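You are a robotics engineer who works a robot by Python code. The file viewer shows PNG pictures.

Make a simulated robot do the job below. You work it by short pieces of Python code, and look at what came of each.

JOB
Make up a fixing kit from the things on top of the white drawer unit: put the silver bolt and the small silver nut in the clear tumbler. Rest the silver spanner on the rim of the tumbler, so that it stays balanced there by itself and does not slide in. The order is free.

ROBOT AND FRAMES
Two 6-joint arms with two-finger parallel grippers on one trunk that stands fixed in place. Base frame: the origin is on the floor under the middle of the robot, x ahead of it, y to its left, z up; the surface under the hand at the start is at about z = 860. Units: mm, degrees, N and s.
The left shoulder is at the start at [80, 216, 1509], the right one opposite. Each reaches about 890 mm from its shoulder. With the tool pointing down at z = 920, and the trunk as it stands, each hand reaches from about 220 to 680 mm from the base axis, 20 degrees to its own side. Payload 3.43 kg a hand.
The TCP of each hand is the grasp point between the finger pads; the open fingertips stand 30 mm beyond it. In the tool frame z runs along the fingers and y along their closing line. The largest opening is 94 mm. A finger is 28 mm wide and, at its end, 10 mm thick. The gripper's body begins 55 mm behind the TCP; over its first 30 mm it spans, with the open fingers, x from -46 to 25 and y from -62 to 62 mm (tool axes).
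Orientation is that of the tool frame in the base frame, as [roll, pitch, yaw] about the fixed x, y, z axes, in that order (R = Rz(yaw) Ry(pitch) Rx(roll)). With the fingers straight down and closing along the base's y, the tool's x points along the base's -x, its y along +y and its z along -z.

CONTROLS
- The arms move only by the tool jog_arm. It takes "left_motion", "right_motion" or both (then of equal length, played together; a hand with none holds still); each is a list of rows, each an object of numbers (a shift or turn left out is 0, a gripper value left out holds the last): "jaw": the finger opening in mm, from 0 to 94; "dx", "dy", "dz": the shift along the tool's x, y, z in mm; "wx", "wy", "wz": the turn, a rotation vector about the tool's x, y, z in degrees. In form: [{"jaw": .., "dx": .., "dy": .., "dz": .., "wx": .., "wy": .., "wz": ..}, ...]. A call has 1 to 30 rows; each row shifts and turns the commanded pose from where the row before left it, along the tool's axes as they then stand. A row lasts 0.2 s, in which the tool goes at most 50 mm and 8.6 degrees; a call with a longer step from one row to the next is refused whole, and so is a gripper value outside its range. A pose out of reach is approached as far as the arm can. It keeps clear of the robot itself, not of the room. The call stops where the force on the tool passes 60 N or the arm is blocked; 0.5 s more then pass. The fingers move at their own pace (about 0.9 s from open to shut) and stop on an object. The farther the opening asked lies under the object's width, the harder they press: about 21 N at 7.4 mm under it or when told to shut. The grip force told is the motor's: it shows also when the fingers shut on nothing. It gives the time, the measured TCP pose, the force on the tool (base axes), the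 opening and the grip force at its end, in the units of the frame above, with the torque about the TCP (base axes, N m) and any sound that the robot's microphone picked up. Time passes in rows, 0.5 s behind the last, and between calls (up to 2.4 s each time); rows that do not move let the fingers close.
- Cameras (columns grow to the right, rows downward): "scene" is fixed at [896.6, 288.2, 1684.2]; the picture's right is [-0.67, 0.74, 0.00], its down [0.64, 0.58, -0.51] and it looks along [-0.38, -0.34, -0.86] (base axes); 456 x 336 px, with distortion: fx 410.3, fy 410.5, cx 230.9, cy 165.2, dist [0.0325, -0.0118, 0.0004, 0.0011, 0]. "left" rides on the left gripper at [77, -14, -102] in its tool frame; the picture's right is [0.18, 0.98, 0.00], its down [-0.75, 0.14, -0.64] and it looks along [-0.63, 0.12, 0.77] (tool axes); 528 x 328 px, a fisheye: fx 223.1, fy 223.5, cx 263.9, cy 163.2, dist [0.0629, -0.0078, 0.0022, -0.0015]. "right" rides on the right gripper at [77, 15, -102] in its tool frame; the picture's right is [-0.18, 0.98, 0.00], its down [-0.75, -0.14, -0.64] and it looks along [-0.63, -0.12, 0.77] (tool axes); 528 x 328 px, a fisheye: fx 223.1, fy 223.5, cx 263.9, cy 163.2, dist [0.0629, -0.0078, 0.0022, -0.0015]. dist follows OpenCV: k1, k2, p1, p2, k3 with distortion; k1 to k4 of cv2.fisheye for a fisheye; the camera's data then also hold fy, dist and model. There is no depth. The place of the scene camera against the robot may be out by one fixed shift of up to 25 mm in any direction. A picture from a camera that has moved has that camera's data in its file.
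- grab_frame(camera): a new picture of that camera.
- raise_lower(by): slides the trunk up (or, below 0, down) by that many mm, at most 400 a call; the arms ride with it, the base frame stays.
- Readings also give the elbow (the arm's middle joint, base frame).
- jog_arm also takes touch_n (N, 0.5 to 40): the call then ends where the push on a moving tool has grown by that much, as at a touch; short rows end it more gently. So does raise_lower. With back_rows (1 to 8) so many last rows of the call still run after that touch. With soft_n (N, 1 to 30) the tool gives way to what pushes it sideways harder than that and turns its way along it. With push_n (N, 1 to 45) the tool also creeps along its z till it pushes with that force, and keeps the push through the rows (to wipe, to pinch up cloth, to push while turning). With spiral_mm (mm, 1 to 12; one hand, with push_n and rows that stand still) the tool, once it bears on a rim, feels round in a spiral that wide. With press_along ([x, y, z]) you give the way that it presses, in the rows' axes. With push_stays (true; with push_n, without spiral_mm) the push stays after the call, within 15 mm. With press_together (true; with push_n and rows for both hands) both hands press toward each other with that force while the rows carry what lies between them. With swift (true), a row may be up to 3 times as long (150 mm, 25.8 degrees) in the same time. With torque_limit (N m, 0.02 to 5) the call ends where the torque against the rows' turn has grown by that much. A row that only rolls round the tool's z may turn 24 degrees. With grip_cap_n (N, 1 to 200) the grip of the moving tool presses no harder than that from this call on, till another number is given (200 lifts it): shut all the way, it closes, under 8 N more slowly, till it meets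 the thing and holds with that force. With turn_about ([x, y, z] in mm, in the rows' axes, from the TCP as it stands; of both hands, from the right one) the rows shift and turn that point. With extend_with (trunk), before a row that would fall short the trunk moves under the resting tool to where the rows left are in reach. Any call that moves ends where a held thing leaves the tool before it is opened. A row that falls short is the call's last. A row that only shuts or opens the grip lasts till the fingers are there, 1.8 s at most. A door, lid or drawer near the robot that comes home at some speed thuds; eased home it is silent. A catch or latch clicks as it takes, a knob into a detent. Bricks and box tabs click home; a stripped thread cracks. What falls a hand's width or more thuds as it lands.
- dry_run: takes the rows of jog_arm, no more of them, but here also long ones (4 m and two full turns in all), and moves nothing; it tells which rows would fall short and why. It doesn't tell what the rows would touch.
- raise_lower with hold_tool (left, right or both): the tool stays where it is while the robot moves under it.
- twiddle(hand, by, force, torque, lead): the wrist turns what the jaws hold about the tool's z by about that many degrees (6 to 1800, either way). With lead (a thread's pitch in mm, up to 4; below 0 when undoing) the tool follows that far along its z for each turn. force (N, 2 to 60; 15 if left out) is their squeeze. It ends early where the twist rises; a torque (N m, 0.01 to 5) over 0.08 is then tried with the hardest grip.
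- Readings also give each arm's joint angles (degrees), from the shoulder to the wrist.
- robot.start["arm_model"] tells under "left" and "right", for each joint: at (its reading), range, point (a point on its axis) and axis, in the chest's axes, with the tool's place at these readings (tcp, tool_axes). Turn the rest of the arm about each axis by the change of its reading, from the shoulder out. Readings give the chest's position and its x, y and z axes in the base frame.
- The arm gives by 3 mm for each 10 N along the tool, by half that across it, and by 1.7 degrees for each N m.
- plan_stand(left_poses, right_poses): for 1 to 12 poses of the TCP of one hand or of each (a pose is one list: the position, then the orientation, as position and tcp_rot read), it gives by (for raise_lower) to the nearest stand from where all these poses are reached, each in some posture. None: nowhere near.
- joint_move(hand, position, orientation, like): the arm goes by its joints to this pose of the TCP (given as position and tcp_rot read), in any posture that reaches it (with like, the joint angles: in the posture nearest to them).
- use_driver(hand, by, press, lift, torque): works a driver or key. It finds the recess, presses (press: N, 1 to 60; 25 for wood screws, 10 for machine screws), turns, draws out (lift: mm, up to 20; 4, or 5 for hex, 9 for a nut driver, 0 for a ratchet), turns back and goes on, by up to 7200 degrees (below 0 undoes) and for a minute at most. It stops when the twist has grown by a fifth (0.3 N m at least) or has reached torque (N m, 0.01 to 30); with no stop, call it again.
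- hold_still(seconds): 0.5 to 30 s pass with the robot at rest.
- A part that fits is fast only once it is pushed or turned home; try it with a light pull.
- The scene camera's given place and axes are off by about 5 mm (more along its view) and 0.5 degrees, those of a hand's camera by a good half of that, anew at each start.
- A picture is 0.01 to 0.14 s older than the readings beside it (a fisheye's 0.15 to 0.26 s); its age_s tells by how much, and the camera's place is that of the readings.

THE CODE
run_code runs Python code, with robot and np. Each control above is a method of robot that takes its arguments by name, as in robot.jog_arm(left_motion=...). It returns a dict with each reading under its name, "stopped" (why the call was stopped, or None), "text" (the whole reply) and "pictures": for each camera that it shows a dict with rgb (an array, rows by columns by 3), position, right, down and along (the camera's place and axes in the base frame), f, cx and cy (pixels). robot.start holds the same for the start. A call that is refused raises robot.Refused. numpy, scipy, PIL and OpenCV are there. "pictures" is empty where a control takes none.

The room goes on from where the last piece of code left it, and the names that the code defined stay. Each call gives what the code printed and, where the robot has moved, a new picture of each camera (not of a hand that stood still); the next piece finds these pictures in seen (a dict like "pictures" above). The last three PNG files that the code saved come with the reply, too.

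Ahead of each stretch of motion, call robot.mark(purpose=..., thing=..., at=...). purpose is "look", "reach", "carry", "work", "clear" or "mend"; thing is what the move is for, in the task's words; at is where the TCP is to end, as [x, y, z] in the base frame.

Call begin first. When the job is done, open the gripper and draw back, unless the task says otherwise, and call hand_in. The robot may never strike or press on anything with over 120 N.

Request:
begin()

```text
The code runs in /workdir/runs/start0.
t: 0.0
left_position: [683.9, 215.5, 1170.2]
left_tcp_rot: [180.0, 0.0, 180.0]
left_ft_force: [-0.5, -0.7, -0.1]
left_ft_torque: [0.0, 0.01, 0.0]
left_gripper_width: 93.9
left_grasp_force: 0.1
left_joint angles: [0.0, 47.8, 0.0, 63.9, 0.0, -111.7, 0.0]
left_elbow: [373.3, 218.4, 1291.9]
right_position: [635.5, -189.8, 1142.9]
right_tcp_rot: [180.0, 0.2, 179.9]
right_ft_force: [-0.4, 0.3, -0.3]
right_ft_torque: [0.0, 0.01, -0.01]
right_gripper_width: 93.9
right_grasp_force: 0.0
right_joint angles: [-2.7, 38.0, 0.0, 77.4, -0.1, -115.2, 2.6]
right_elbow: [328.8, -205.1, 1244.2]
trunk travel left (down, up): [-840.0, 0.0]
chest position: [0.3, -0.0, 1508.1]
chest axes: [[1.0, 0.0, -0.0003], [0.0, 1.0, 0.0], [0.0003, 0.0, 1.0]]
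at 0 s; pictures: scene, right, left
```

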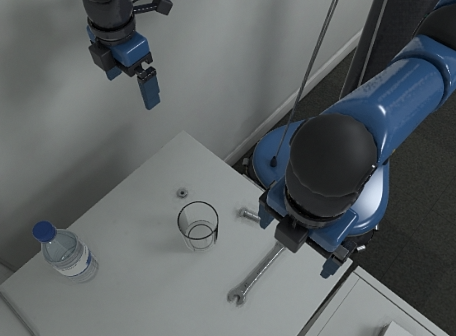

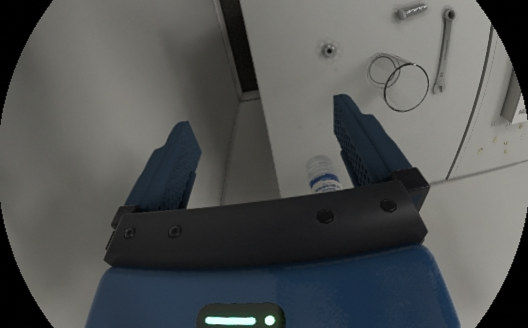

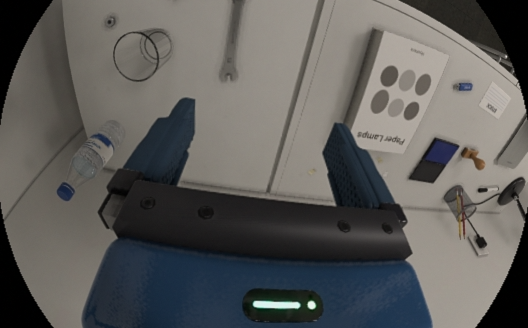

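```python
import cv2, json
from PIL import Image
st=robot.start
print(st.keys())
for k,p in st['pictures'].items():
    print(k,{a:(b if a!='rgb' else b.shape) for a,b in p.items()})
print(st['arm_model'])
def up(p,name,s=3,box=None):
    im=Image.fromarray(np.asarray(p['rgb']).astype(np.uint8))
    if box: im=im.crop(box)
    im=im.resize((im.width*s,im.height*s),Image.BICUBIC); im.save(name)
P0=st['pictures']
up(P0['scene'],'s.png');up(P0['right'],'r.png');up(P0['left'],'l.png')
```

```text
dict_keys(['stopped', 'text', 't', 'left_position', 'left_tcp_rot', 'left_ft_force', 'left_ft_torque', 'left_gripper_width', 'left_grasp_force', 'left_joint angles', 'left_elbow', 'right_position', 'right_tcp_rot', 'right_ft_force', 'right_ft_torque', 'right_gripper_width', 'right_grasp_force', 'right_joint angles', 'right_elbow', 'trunk travel left (down, up)', 'chest position', 'chest axes', 'pictures', 'arm_model'])
scene {'position': array([ 896.6,  288.2, 1684.2]), 'right': array([-0.6697,  0.7427,  0.    ]), 'down': array([ 0.6382,  0.5755, -0.5115]), 'along': array([-0.3798, -0.3425, -0.8593]), 'f': 410.3, 'cx': 230.9, 'cy': 165.2, 'fy': 410.5, 'dist': array([ 0.0325, -0.0118,  0.0004,  0.0011,  0.    ]), 'model': 'radial', 'age_s': 0.044, 'rgb': (336, 456, 3)}
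right {'position': array([ 558.6, -175.5, 1245.1]), 'right': array([1.858e-01, 9.826e-01, 1.000e-04]), 'down': array([ 0.7514, -0.1422,  0.6444]), 'along': array([ 0.6332, -0.1198, -0.7647]), 'f': 223.1, 'cx': 263.9, 'cy': 163.2, 'fy': 223.5, 'dist': array([ 0.0629, -0.0078,  0.0022, -0.0015]), 'model': 'fisheye', 'age_s': 0.21, 'rgb': (328, 528, 3)}
left {'position': array([ 605.5,  201.3, 1273.7]), 'right': array([-0.1835,  0.983 , -0.002 ]), 'down': array([0.7535, 0.1419, 0.6418]), 'along': array([ 0.6312,  0.1163, -0.7668]), 'f': 223.1, 'cx': 263.9, 'cy': 163.2, 'fy': 223.5, 'dist': array([ 0.0629, -0.0078,  0.0022, -0.0015]), 'model': 'fisheye', 'age_s': 0.221, 'rgb': (328, 528, 3)}
{'left': {'at': [0.0, 47.81, 0.0, 63.92, 0.02, -111.74, 0.02], 'range': [[-107.0, 107.0], [-66.0, 124.0], [0.0, 0.0], [2.0, 147.0], [-164.0, 164.0], [-115.0, 115.0], [-172.0, 172.0]], 'point': [[79.5, 215.6, 102.1], [79.5, 215.6, 0.2], [160.1, 215.6, -72.8], [373.0, 215.7, -215.6], [481.1, 215.7, -212.4], [681.6, 215.7, -132.3], [681.6, 215.7, -202.3]], 'axis': [[-0.0003, 0.0, 1.0], [0.0001, -1.0, 0.0], [0.0, 0.0, 0.0], [0.0001, -1.0, 0.0], [-0.9288, -0.0001, -0.3707], [0.0, -1.0, 0.0003], [-0.0002, 0.0003, 1.0]], 'slides': [False, False, False, False, False, False, False], 'tcp': [681.7, 215.6, -337.3], 'tool_axes': [[-1.0, -0.0004, -0.0002], [-0.0004, 1.0, -0.0003], [0.0002, -0.0003, -1.0]]}, 'right': {'at': [-2.66, 38.0, 0.0, 77.36, -0.05, -115.17, 2.63], 'range': [[-107.0, 107.0], [-66.0, 124.0], [0.0, 0.0], [2.0, 147.0], [-164.0, 164.0], [-115.0, 115.0], [-172.0, 172.0]], 'point': [[79.5, -215.6, 102.1], [79.5, -215.6, 0.2], [146.4, -212.5, -85.4], [331.6, -203.9, -262.5], [439.2, -198.9, -252.4], [634.1, -189.8, -159.8], [634.3, -189.9, -229.8]], 'axis': [[0.0003, 0.0, -1.0], [0.0465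, -0.9989, 0.0], [0.0, 0.0, 0.0], [0.0465, -0.9989, 0.0], [0.9025, 0.042, 0.4287], [0.0461, -0.9989, 0.0009], [0.0038, -0.0007, -1.0]], 'slides': [False, False, False, False, False, False, False], 'tcp': [634.9, -190.0, -364.8], 'tool_axes': [[-1.0, -0.0003, -0.0038], [-0.0003, 1.0, -0.0007], [0.0038, -0.0007, -1.0]]}}
at 0 s; pictures: s.png, r.png, l.png
```

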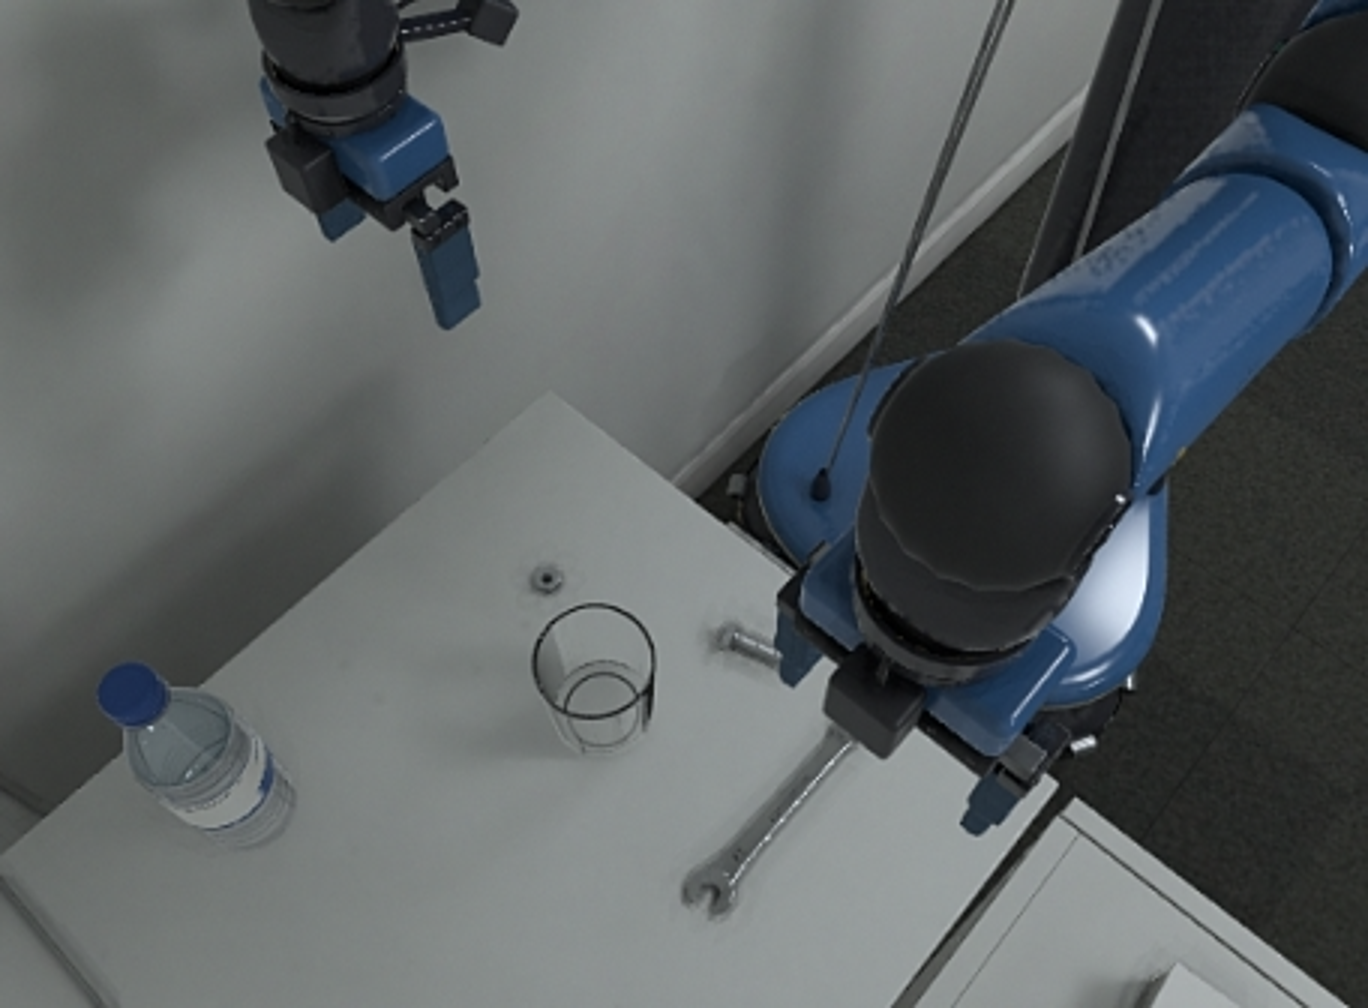

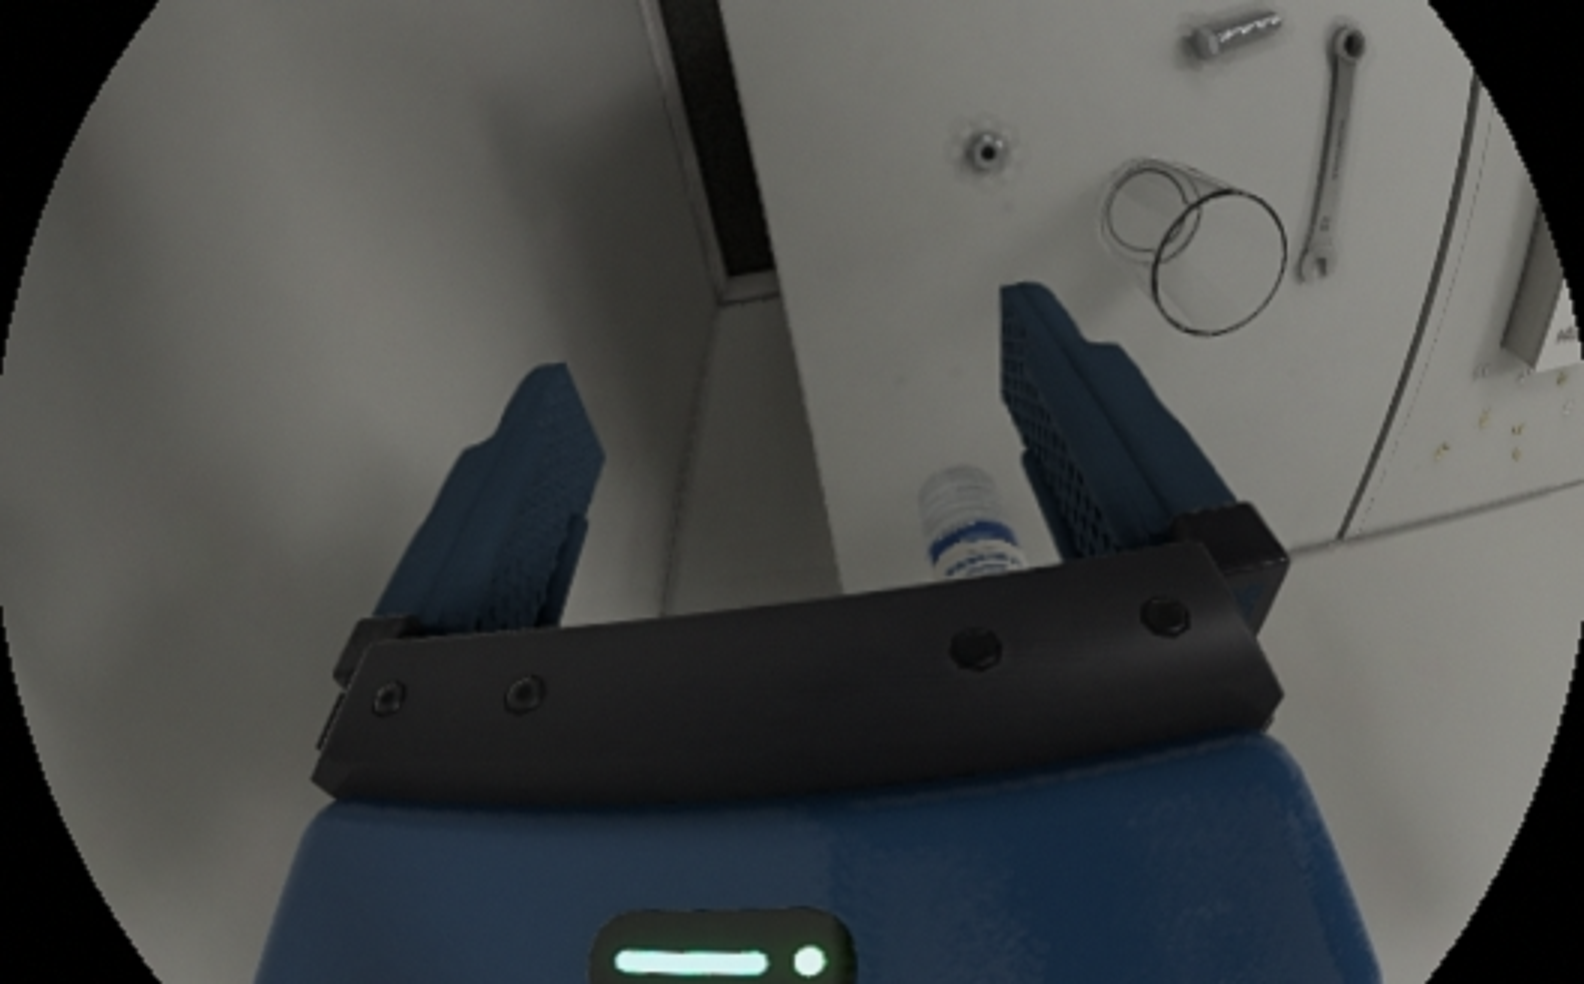

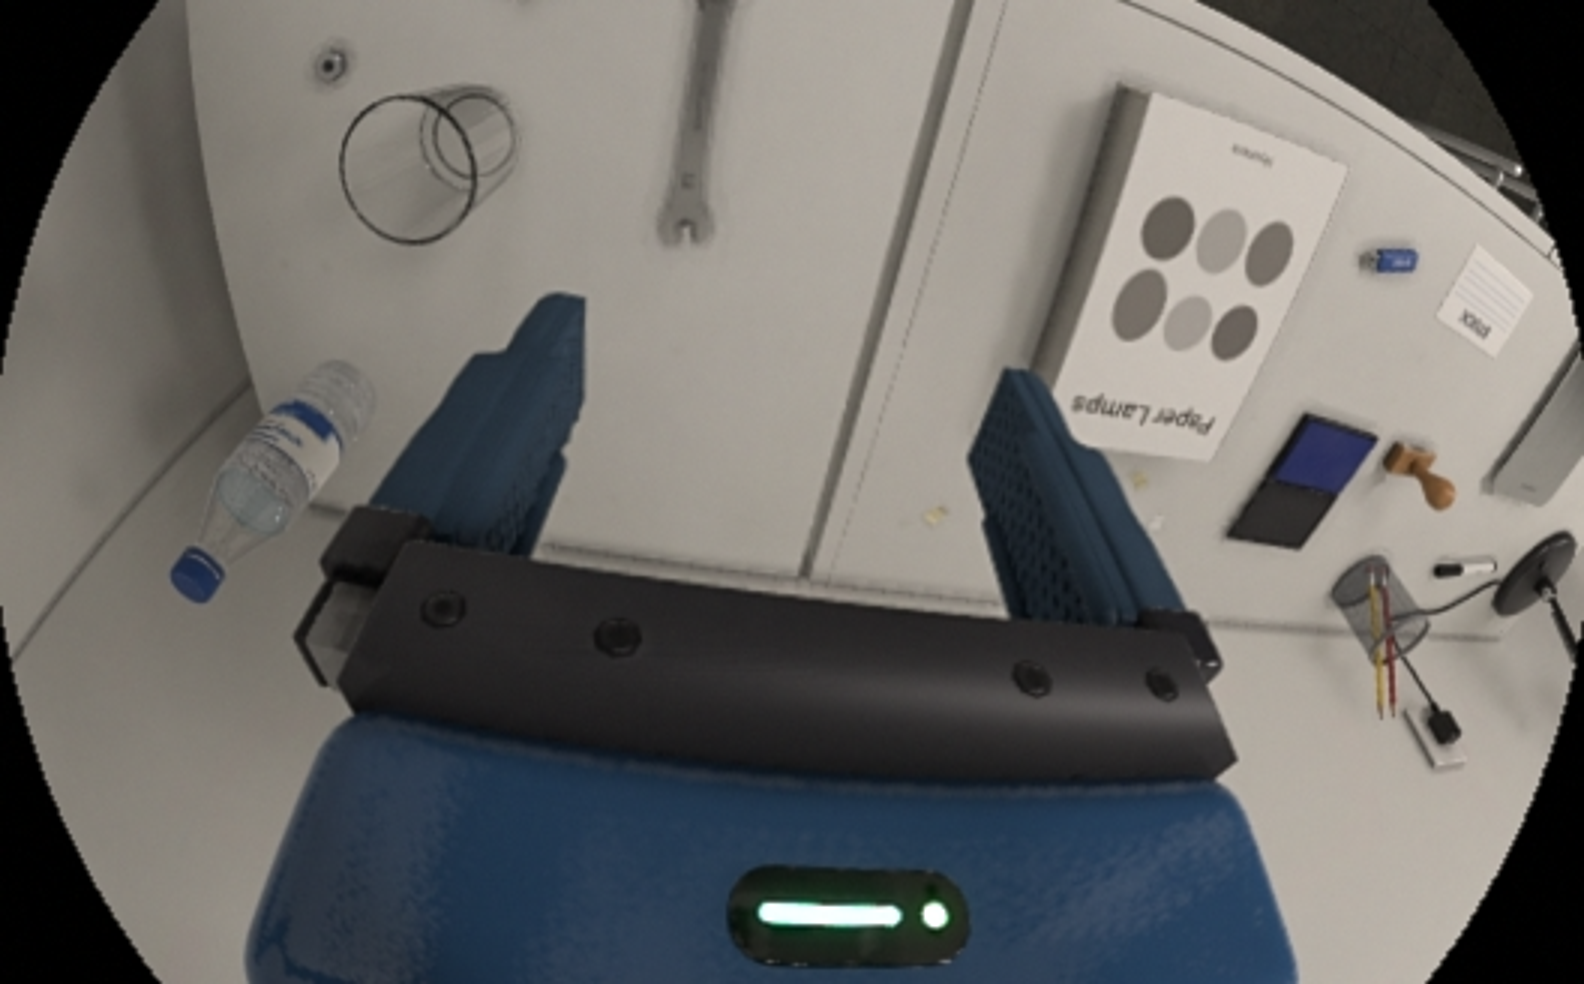

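```python
from scipy.spatial.transform import Rotation as Rot
from scipy.optimize import least_squares
def Kof(p): return np.array([[p['f'],0,p['cx']],[0,p['fy'],p['cy']],[0,0,1.]])
def Rof(p):
    R=np.stack([p['right'],p['down'],p['along']],1).astype(float)
    U,_,V=np.linalg.svd(R); return U@V
def ray(p,uv):
    pts=np.array(uv,float).reshape(-1,1,2)
    if p['model']=='fisheye': n=cv2.fisheye.undistortPoints(pts,Kof(p),np.array(p['dist'],float).reshape(4,1))
    else: n=cv2.undistortPoints(pts,Kof(p),np.array(p['dist'],float))
    n=n.reshape(-1,2); d=np.c_[n,np.ones(len(n))]@Rof(p).T
    d/=np.linalg.norm(d,axis=1,keepdims=True)
    return d[0] if np.ndim(uv)==1 else d
def proj(p,X):
    X1=np.atleast_2d(np.array(X,float)); c=(X1-p['position'])@Rof(p)
    if p['model']=='fisheye':
        r=np.hypot(c[:,0],c[:,1]); th=np.arctan2(r,c[:,2]); k=p['dist']
        td=th*(1+k[0]*th**2+k[1]*th**4+k[2]*th**6+k[3]*th**8)
        uv=np.c_[p['f']*td*c[:,0]/r+p['cx'],p['fy']*td*c[:,1]/r+p['cy']]
    else:
        uv=cv2.projectPoints(c,np.zeros(3),np.zeros(3),Kof(p),np.array(p['dist'],float))[0].reshape(-1,2)
    return uv[0] if np.ndim(X)==1 else uv
def onz(p,uv,z):
    d=ray(p,uv); o=np.array(p['position'])
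    if d.ndim==1: return o+d*(z-o[2])/d[2]
    return o+d*((z-o[2])/d[:,2])[:,None]
def tri(obs):
    A=np.zeros((3,3));b=np.zeros(3)
    for p,uv in obs:
        d=ray(p,uv);M=np.eye(3)-np.outer(d,d);A+=M;b+=M@p['position']
    X=np.linalg.solve(A,b)
    return X,[np.round(proj(p,X)-np.array(uv),1) for p,uv in obs]
z3=lambda x,y:((x+.5)/3-.5,(y+.5)/3-.5)
S,Rr,L=P0['scene'],P0['right'],P0['left']
np.set_printoptions(precision=1,suppress=True)
print('nut',tri([(Rr,z3(988,152)),(L,z3(329,66))]),tri([(Rr,z3(988,152)),(L,z3(329,66)),(S,z3(547,578))]))
print('open end',tri([(Rr,z3(1319,263)),(L,z3(686,224))]),tri([(Rr,z3(1319,263)),(L,z3(686,224)),(S,z3(711,890))]))
print('rim',tri([(Rr,z3(1219,263)),(L,z3(408,169))]),tri([(Rr,z3(1219,263)),(L,z3(408,169)),(S,z3(594,660))]))
print('bottom',tri([(Rr,z3(1149,210)),(L,z3(474,137))]),tri([(Rr,z3(1149,210)),(L,z3(474,137)),(S,z3(600,708))]))
for z in (850,860,870):
    print(z,'bolt',onz(Rr,z3(1195,45),z+8),onz(Rr,z3(1280,20),z+8),'ring',onz(Rr,z3(1350,44),z))
up(Rr,'r.png',8,(310,0,470,120));up(L,'l.png',8,(95,0,255,100));up(S,'s.png',8,(165,175,305,315))
```

```text
nut (array([653.9, -82.6, 866. ]), [array([-0. ,  1.6]), array([ 0.2, -1.4])]) (array([655.9, -80.6, 859.7]), [array([0.3, 1.8]), array([ 3. , -0.9]), array([-1. , -2.4])])
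open end (array([740.9, 158.9, 865.4]), [array([-0. ,  0.6]), array([ 0.2, -0.6])]) (array([744.5, 163.4, 858.1]), [array([-0.7,  0.7]), array([2.9, 0.3]), array([-1. , -2.2])])
rim (array([698.1,  19.2, 948.3]), [array([-0.1,  1.1]), array([ 0.2, -1.1])]) (array([701. ,  22.2, 943. ]), [array([-0.3,  1.4]), array([ 3.6, -0.1]), array([-0.8, -2.7])])
bottom (array([698.6,  19.4, 863.2]), [array([-0.1,  1.4]), array([ 0.3, -1.3])]) (array([701.7,  21.7, 856.7]), [array([-0.6,  1.8]), array([ 2.8, -0.4]), array([-0.3, -2.2])])
850 bolt [597.1  49.7 858. ] [580.1 109.5 858. ] ring [591.8 173.6 850. ]
860 bolt [596.1  43.8 868. ] [579.5 102.2 868. ] ring [591.  164.7 860. ]
870 bolt [595.1  38.  878. ] [579.   94.8 878. ] ring [590.1 155.9 870. ]
at 0 s; pictures: r.png, l.png, s.png
```

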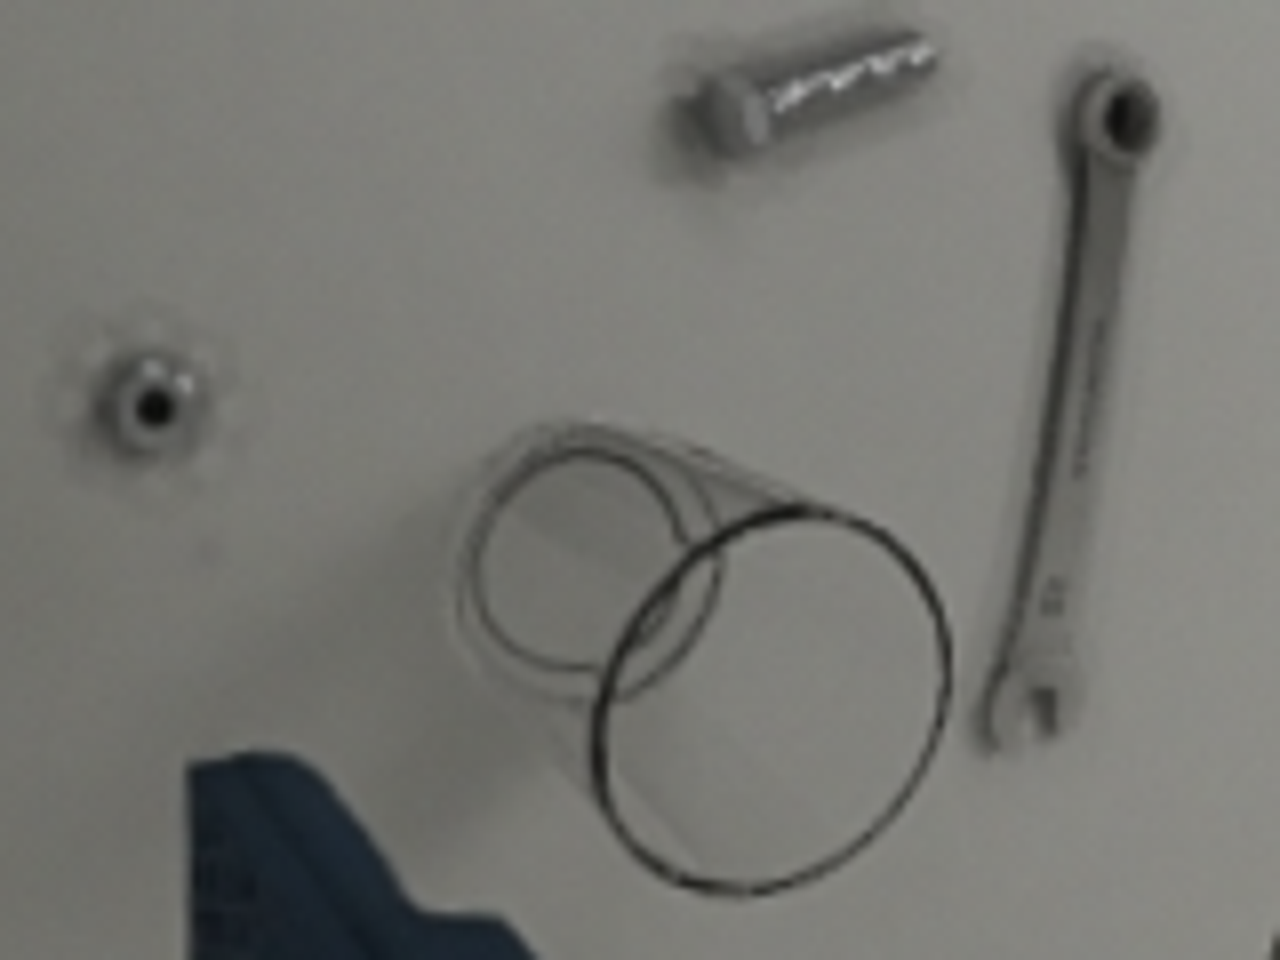

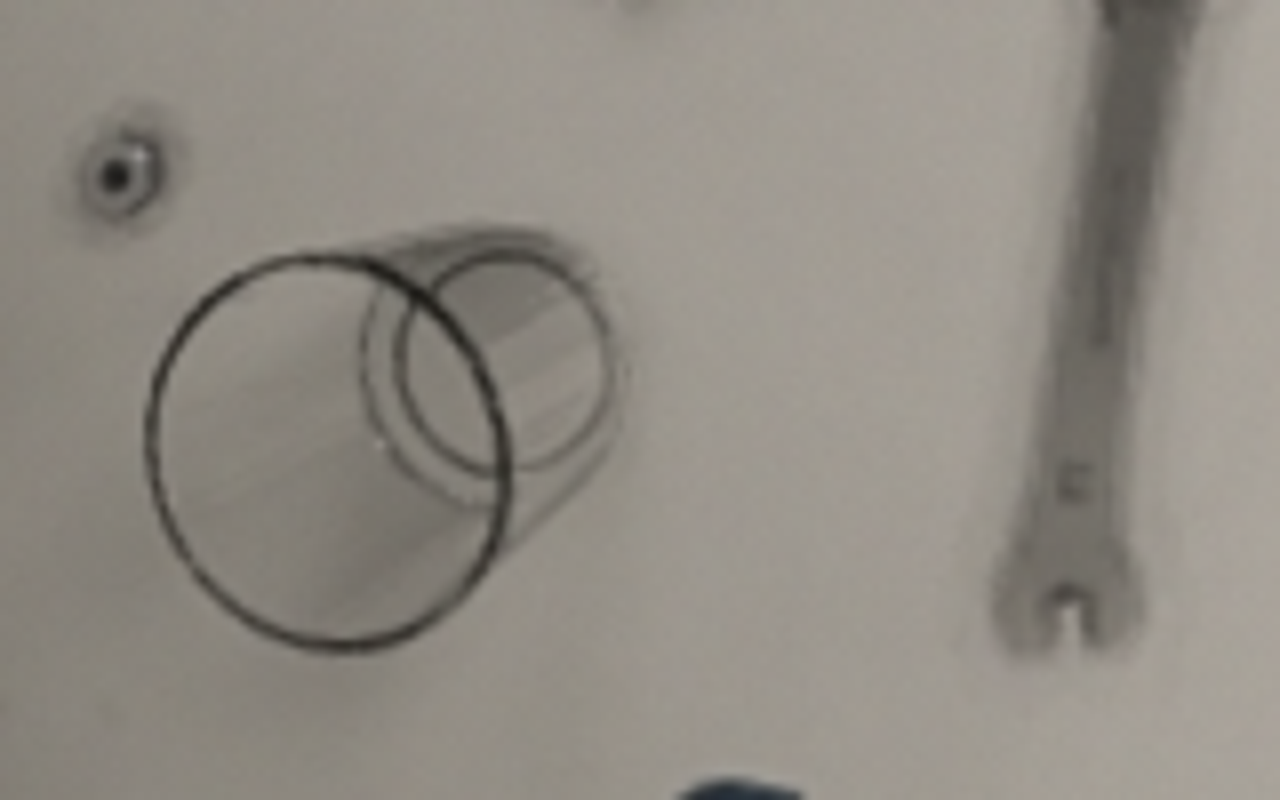

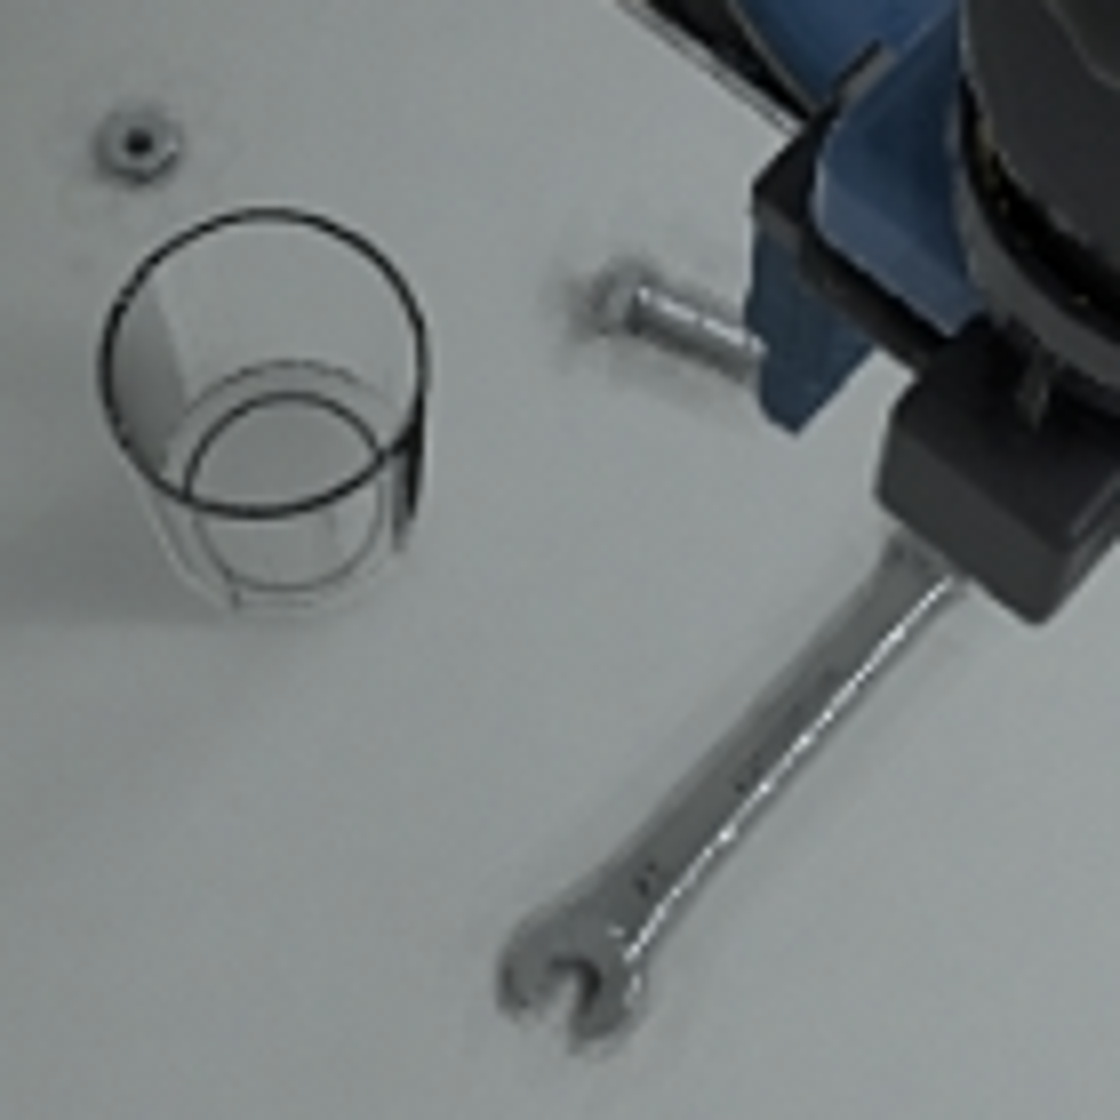

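```python
from scipy.ndimage import map_coordinates, gaussian_filter
def gray(p): return np.asarray(p['rgb']).astype(float).mean(2)
def circ(c,r,n=120):
    a=np.linspace(0,2*np.pi,n,endpoint=False); return np.c_[c[0]+r*np.cos(a),c[1]+r*np.sin(a),np.full(n,c[2])]
from scipy.optimize import minimize
def fitrim(p,c,r,z):
    g=gaussian_filter(gray(p),0.7)
    def f(v):
        uv=proj(p,circ([v[0],v[1],z],v[2])); return map_coordinates(g,[uv[:,1],uv[:,0]],order=1,mode='nearest').mean()
    best=None
    for dx in (-4,0,4):
        for dy in (-4,0,4):
            x0=np.array([c[0]+dx,c[1]+dy,r])
            o=minimize(f,x0,method='Nelder-Mead',options=dict(initial_simplex=[x0,x0+[2,0,0],x0+[0,2,0],x0+[0,0,2]]))
            if best is None or o.fun<best.fun: best=o
    return best.x,round(best.fun,1)
for z in (944,948,952):
    print(z,[fitrim(p,(698,19),38,z) for p in (Rr,L,S)])
z8=lambda x,y,ox,oy:((x+.5)/8-.5+ox,(y+.5)/8-.5+oy)
print('spanner L', [onz(L,z8(x,y,95,0),865) for x,y in [(1020,655),(1115,645),(995,590),(1142,590),(1045,400),(1130,400),(1080,100),(1170,100)]])
print('spanner R', [onz(Rr,z8(x,y,310,0),865) for x,y in [(1120,70),(1125,120),(1030,750),(1075,300),(1120,300)]])
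print('bolt R', [onz(Rr,z8(x,y,310,0),868) for x,y in [(700,120),(765,110),(935,50),(730,75),(745,160),(840,55),(855,100)]])
print('nut R', [onz(Rr,z8(x,y,310,0),866) for x,y in [(110,405),(200,405),(155,358),(155,450)]])
D=[180,0,180]
for name,kw in dict(
 l=dict(left_poses=[[665,162,890]+D,[698,19,980]+D,[590,70,890]+D,[654,-82,890]+D,[698,19,1050]+D]),
 r=dict(right_poses=[[654,-82,890]+D,[698,19,980]+D,[698,19,1050]+D]),
).items():
    print(name,robot.plan_stand(**kw))
```

```text
944 [(array([700.3,  23.7,  40. ]), np.float64(76.7)), (array([702.6,  14.5,  39.5]), np.float64(81.9)), (array([740.8,  18.9,   0. ]), np.float64(63.2))]
948 [(array([698.5,  21.1,  39.4]), np.float64(76.7)), (array([701.4,  16.8,  39.1]), np.float64(81.9)), (array([705.3,  29. ,  38.5]), np.float64(76.7))]
952 [(array([696.6,  18.4,  38.9]), np.float64(76.7)), (array([700.3,  19. ,  38.6]), np.float64(81.9)), (array([706.3,  30.4,  38.3]), np.float64(76.7))]
spanner L [array([758.2, 148.3, 865. ]), array([752.2, 170.4, 865. ]), array([742.9, 140.8, 865. ]), array([737.8, 175. , 865. ]), array([696.5, 147.6, 865. ]), array([693.8, 166.4, 865. ]), array([629.8, 146.7, 865. ]), array([627.2, 165.5, 865. ])]
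spanner R [array([579.3, 159.1, 865. ]), array([590.9, 161.7, 865. ]), array([753.5, 159.5, 865. ]), array([634.7, 150.9, 865. ]), array([634.1, 165.4, 865. ])]
bolt R [array([596.,  42., 868.]), array([593.6,  58.1, 868. ]), array([578.6, 102.4, 868. ]), array([586.2,  49.3, 868. ]), array([604.5,  53.3, 868. ]), array([581. ,  77.1, 868. ]), array([590.7,  81.3, 868. ])]
nut R [array([649.8, -92.2, 866. ]), array([651.9, -72.8, 866. ]), array([640.8, -81.8, 866. ]), array([660.6, -83.2, 866. ])]
l {'stopped': None, 'text': 'by: None', 'by': None, 'pictures': {}}
r {'stopped': None, 'text': 'by: None', 'by': None, 'pictures': {}}
at 0 s; pictures: scene
```

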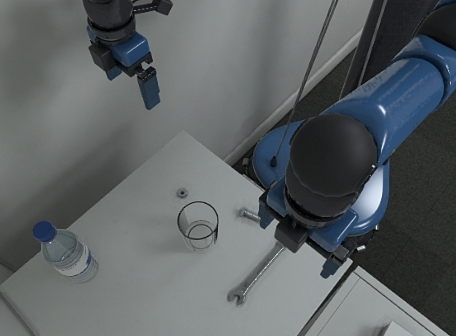

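```python
AM=st['arm_model']
def fk(hand,q,chest):
    m=AM[hand]; R=np.eye(3); t=np.zeros(3)
    for i in range(7):
        a=np.array(m['axis'][i],float)
        if np.linalg.norm(a)<.5: continue
        a/=np.linalg.norm(a); Ri=Rot.from_rotvec(a*np.radians(q[i]-m['at'][i])).as_matrix(); pt=np.array(m['point'][i])
        t=t+R@(pt-Ri@pt); R=R@Ri
    return R@np.array(m['tcp'])+t+chest, R@np.array(m['tool_axes']).T
def RPY(r): return Rot.from_euler('xyz',r,degrees=True).as_matrix()
def ik(hand,p,R,cz,q0=None):
    m=AM[hand]; q0=np.array(m['at'] if q0 is None else q0,float); idx=[0,1,3,4,5,6]
    def f(v):
        q=q0.copy(); q[idx]=v; P,Q=fk(hand,q,np.array([0,0,cz]))
        return np.r_[P-p,200*Rot.from_matrix(Q@R.T).as_rotvec()]
    o=least_squares(f,q0[idx]); q=q0.copy(); q[idx]=o.x
    return q,round(np.linalg.norm(o.fun),1)
for hand,ps in dict(left=[[665,162,890],[698,19,980],[698,19,1050],[590,70,890],[654,-82,890]],right=[[654,-82,890],[698,19,980],[698,19,1050],[590,70,890],[665,162,890]]).items():
    for p in ps:
        print(hand,p,robot.plan_stand(**{hand+'_poses':[p+D]})['by'],[ik(hand,np.array(p),RPY(D),cz) for cz in (1508,1400,1300)])
```

```text
left [665, 162, 890] -200.0 [(array([ -5.2,  48.2,   0. ,  12.5,   0. , -56. ,   5.2]), np.float64(26.9)), (array([ -5.2,  43.2,   0. ,  41.4,   0. , -84.6,   5.2]), np.float64(0.0)), (array([  -5.2,   42.1,    0. ,   61.5,    0. , -103.6,    5.2]), np.float64(0.0))]
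left [698, 19, 980] -300.0 [(array([-17.6,  56.8,   0. ,  12.5,   0. , -63.6,  17.6]), np.float64(30.6)), (array([-17.6,  64.3,   0. ,  15.7,   0. , -80. ,  17.6]), np.float64(0.0)), (array([ -17.6,   59.6,    0. ,   43.6,    0. , -103.2,   17.6]), np.float64(0.0))]
left [698, 19, 1050] None [(array([-17.6,  62.6,   0. ,  12.5,   0. , -73.3,  17.6]), np.float64(9.2)), (array([-17.6,  58.9,   0. ,  39.6,   0. , -98.5,  17.6]), np.float64(0.0)), (array([ -17.6,   63.3,    0. ,   48.6,    0. , -111.9,   17.6]), np.float64(0.0))]
left [590, 70, 890] -200.0 [(array([-15.9,  36.5,   0. ,  33.4,   0. , -69.9,  15.9]), np.float64(0.0)), (array([-15.9,  29.6,   0. ,  65.5,   0. , -95.1,  15.9]), np.float64(0.0)), (array([ -15.9,   31.7,    0. ,   80. ,    0. , -111.8,   15.9]), np.float64(0.0))]
left [654, -82, 890] None [(array([-27.4,  49.7,   0. ,  12.5,   0. , -51.2,  27.4]), np.float64(65.6)), (array([-27.4,  58.3,   0. ,  12.5,   0. , -66.4,  27.4]), np.float64(23.2)), (array([-27.4,  59.9,   0. ,  26.7,   0. , -86.6,  27.4]), np.float64(0.0))]
right [654, -82, 890] -200.0 [(array([-13.1,  48.3,   0. ,  12.5,   0. , -55.8,  13.1]), np.float64(28.1)), (array([-13.1,  43.8,   0. ,  40.3,   0. , -84.1,  13.1]), np.float64(0.0)), (array([ -13.1,   42.5,    0. ,   60.8,    0. , -103.3,   13.1]), np.float64(0.0))]
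right [698, 19, 980] None [(array([-20.8,  57.1,   0. ,  12.5,   0. , -62.4,  20.8]), np.float64(39.1)), (array([-20.8,  66. ,   0. ,  12.5,   0. , -76.8,  20.8]), np.float64(8.3)), (array([-20.8,  64. ,   0. ,  34.6,   0. , -98.5,  20.8]), np.float64(0.0))]
right [698, 19, 1050] None [(array([-20.8,  62.8,   0. ,  12.5,   0. , -71.9,  20.8]), np.float64(17.6)), (array([-20.8,  64.2,   0. ,  28.7,   0. , -92.9,  20.8]), np.float64(0.0)), (array([ -20.8,   66.9,    0. ,   41. ,    0. , -108. ,   20.8]), np.float64(0.0))]
right [590, 70, 890] -200.0 [(array([-29.2,  48.1,   0. ,  12.5,   0. , -56.2,  29.2]), np.float64(25.0)), (array([-29.2,  42.3,   0. ,  43.2,   0. , -85.5,  29.2]), np.float64(0.0)), (array([ -29.2,   41.5,    0. ,   62.6,    0. , -104.1,   29.2]), np.float64(0.0))]
right [665, 162, 890] None [(array([-32.8,  50.8,   0. ,  12.5,   0. , -47.5,  32.8]), np.float64(99.4)), (array([-32.8,  59.1,   0. ,  12.5,   0. , -61.1,  32.8]), np.float64(57.2)), (array([-32.8,  67.2,   0. ,  12.5,   0. , -73.7,  32.8]), np.float64(30.4))]
at 0 s; pictures: scene
```

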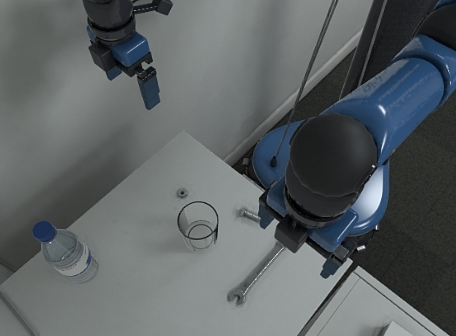

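```python
def Rdown(turn,tilt=0):
    return Rot.from_euler('z',turn,degrees=True).as_matrix()@RPY([180,0,180])@Rot.from_euler('y',tilt,degrees=True).as_matrix()
poses=[('right',[654,-82,892],60),('right',[654,-82,1000],60),('right',[699,19,1000],60),('right',[699,19,912],60),('right',[650,-150,1000],60),
('left',[588,72,892],-74),('left',[588,72,940],-74),('left',[610,72,1000],-74),('left',[699,19,1000],-74),('left',[699,19,912],-74),('left',[667,157,892],0),('left',[667,157,1000],0),('left',[699,19,1040],0)]
for h,p,t in poses:
    print(h,p,[ (lambda r:(r[0][[3,5,6]].round().tolist(),float(r[1])))(ik(h,np.array(p),Rdown(t),cz)) for cz in (1370,1345,1320)])
# tumbler floor rings
for nm,pts,p,o in [('dark L',[(505,252),(400,345),(500,472),(610,365)],L,(95,0)),('faint L',[(365,350),(385,440),(470,508),(380,290)],L,(95,0)),
              ('dark R',[(580,450),(475,565),(570,668),(680,530)],Rr,(310,0)),('faint R',[(720,570),(690,650),(620,698),(690,485)],Rr,(310,0))]:
    for z in (862,870,876):
        X=onz(p,[z8(x,y,*o) for x,y in pts],z)
        r=least_squares(lambda v:np.hypot(X[:,0]-v[0],X[:,1]-v[1])-v[2],[699,19,30]); print(nm,z,r.x)
print('table corner',onz(S,z3(551,391),860),onz(S,z3(1058,785),860),onz(S,z3(0,858),860))
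print('wall foot',onz(Rr,z3(725,275),0),onz(Rr,z3(660,0),0),onz(S,z3(1085,125),0))
print('bottle cap',tri([(L,z3(197,575)),(S,z3(131,692))]))
```

```text
right [654, -82, 892] [([49.0, -91.0, -47.0], 0.0), ([54.0, -96.0, -47.0], 0.0), ([58.0, -100.0, -47.0], 0.0)]
right [654, -82, 1000] [([65.0, -109.0, -47.0], 0.0), ([68.0, -113.0, -47.0], 0.0), ([70.0, -116.0, -47.0], 0.0)]
right [699, 19, 1000] [([20.0, -86.0, -39.0], 0.0), ([29.0, -93.0, -39.0], 0.0), ([34.0, -98.0, -39.0], 0.0)]
right [699, 19, 912] [([12.0, -72.0, -39.0], 18.3), ([12.0, -75.0, -39.0], 12.0), ([12.0, -78.0, -39.0], 6.3)]
right [650, -150, 1000] [([71.0, -112.0, -53.0], 0.0), ([73.0, -115.0, -53.0], 0.0), ([75.0, -119.0, -53.0], 0.0)]
left [588, 72, 892] [([72.0, -101.0, -58.0], 0.0), ([75.0, -105.0, -58.0], 0.0), ([79.0, -109.0, -58.0], 0.0)]
left [588, 72, 940] [([78.0, -109.0, -58.0], 0.0), ([81.0, -113.0, -58.0], 0.0), ([84.0, -117.0, -58.0], 0.0)]
left [610, 72, 1000] [([79.0, -115.0, -59.0], 0.0), ([81.0, -119.0, -59.0], 0.0), ([82.0, -122.0, -59.0], 0.0)]
left [699, 19, 1000] [([35.0, -94.0, -56.0], 0.0), ([40.0, -99.0, -56.0], 0.0), ([43.0, -103.0, -56.0], 0.0)]
left [699, 19, 912] [([12.0, -73.0, -56.0], 9.9), ([12.0, -77.0, -56.0], 3.5), ([23.0, -85.0, -56.0], 0.0)]
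left [667, 157, 892] [([49.0, -91.0, 6.0], 0.0), ([54.0, -96.0, 6.0], 0.0), ([58.0, -100.0, 6.0], 0.0)]
left [667, 157, 1000] [([65.0, -109.0, 6.0], 0.0), ([68.0, -113.0, 6.0], 0.0), ([69.0, -116.0, 6.0], 0.0)]
left [699, 19, 1040] [([42.0, -101.0, 18.0], 0.0), ([44.0, -105.0, 18.0], 0.0), ([46.0, -108.0, 18.0], 0.0)]
dark L 862 [701.   17.8  26.8]
dark L 870 [699.1  21.3  26.2]
dark L 876 [697.7  24.   25.8]
faint L 862 [702.8  16.3  35.3]
faint L 870 [700.9  19.9  34.6]
faint L 876 [699.5  22.6  34.1]
dark R 862 [696.4  18.7  26.6]
dark R 870 [693.5  14.6  26.1]
dark R 876 [691.3  11.6  25.6]
faint R 862 [702.2  26.4  30.2]
faint R 870 [699.2  22.2  29.6]
faint R 876 [696.9  19.   29.1]
table corner [ 535.9 -194.8  860. ] [535.9 296.7 860. ] [1043.3 -194.4  860. ]
wall foot [1022.3 -398.3   -0. ] [ 496.8 -389.4    0. ] [-970.8 -381.4    0. ]
bottle cap (array([ 910.7, -106.3, 1064.5]), [array([2.9, 0.4]), array([-0.8, -3.4])])
at 0 s; pictures: none, as the robot has not moved
```

```python
robot.mark(purpose="reach",thing="small silver nut",at=[636,-190,953])
r=robot.raise_lower(by=-190)
print(r['text'])
last=r
```

```text
t: 2.9
left_position: [682.2, 216.0, 980.5]
left_tcp_rot: [180.0, 0.0, 180.0]
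left_ft_force: [-0.4, -0.6, -0.4]
left_ft_torque: [-0.02, -0.01, -0.01]
left_gripper_width: 93.9
left_grasp_force: 0.1
left_joint angles: [0.0, 47.9, 0.0, 63.8, 0.0, -111.7, 0.0]
left_elbow: [375.2, 216.1, 1101.8]
right_position: [636.8, -189.7, 953.7]
right_tcp_rot: [180.0, 0.2, 179.9]
right_ft_force: [-0.5, -0.7, -0.6]
right_ft_torque: [0.01, -0.03, 0.02]
right_gripper_width: 93.9
right_grasp_force: 0.1
right_joint angles: [-2.7, 38.1, 0.0, 77.3, -0.1, -115.2, 2.7]
right_elbow: [331.7, -201.8, 1056.0]
trunk travel left (down, up): [-650.0, 190.0]
chest position: [-0.2, -0.1, 1318.0]
chest axes: [[1.0, 0.0, 0.0], [0.0, 1.0, 0.0], [0.0, 0.0, 1.0]]
at 3 s; pictures: scene, right, left
```

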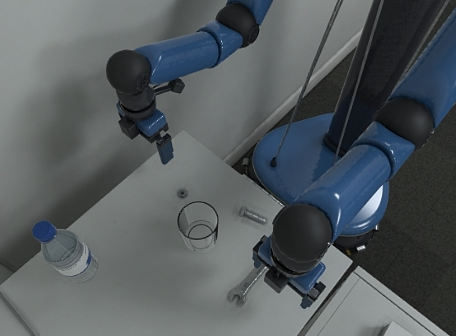

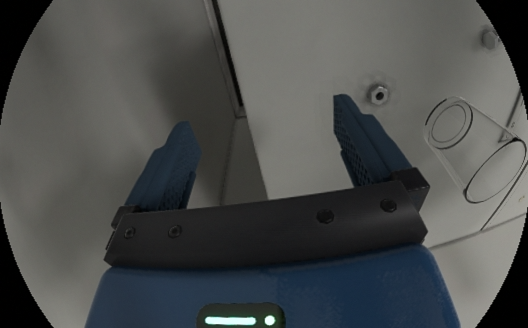

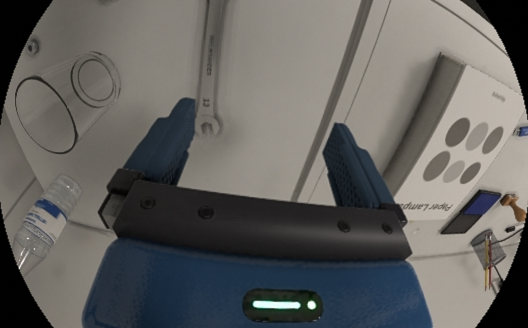

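```python
P1={k:robot.grab_frame(camera=k)['pictures'][k] for k in ('scene','left','right')}
S1,R1,L1=P1['scene'],P1['right'],P1['left']
print(R1['position'],L1['position'])
up(R1,'r.png',7,(320,10,528,215));up(L1,'l.png',6,(0,0,240,200));up(S1,'s.png',8,(110,95,290,255))
```

```text
[ 557.  -175.5 1055.3] [ 604.6  200.4 1084.4]
at 3 s; pictures: r.png, l.png, s.png
```

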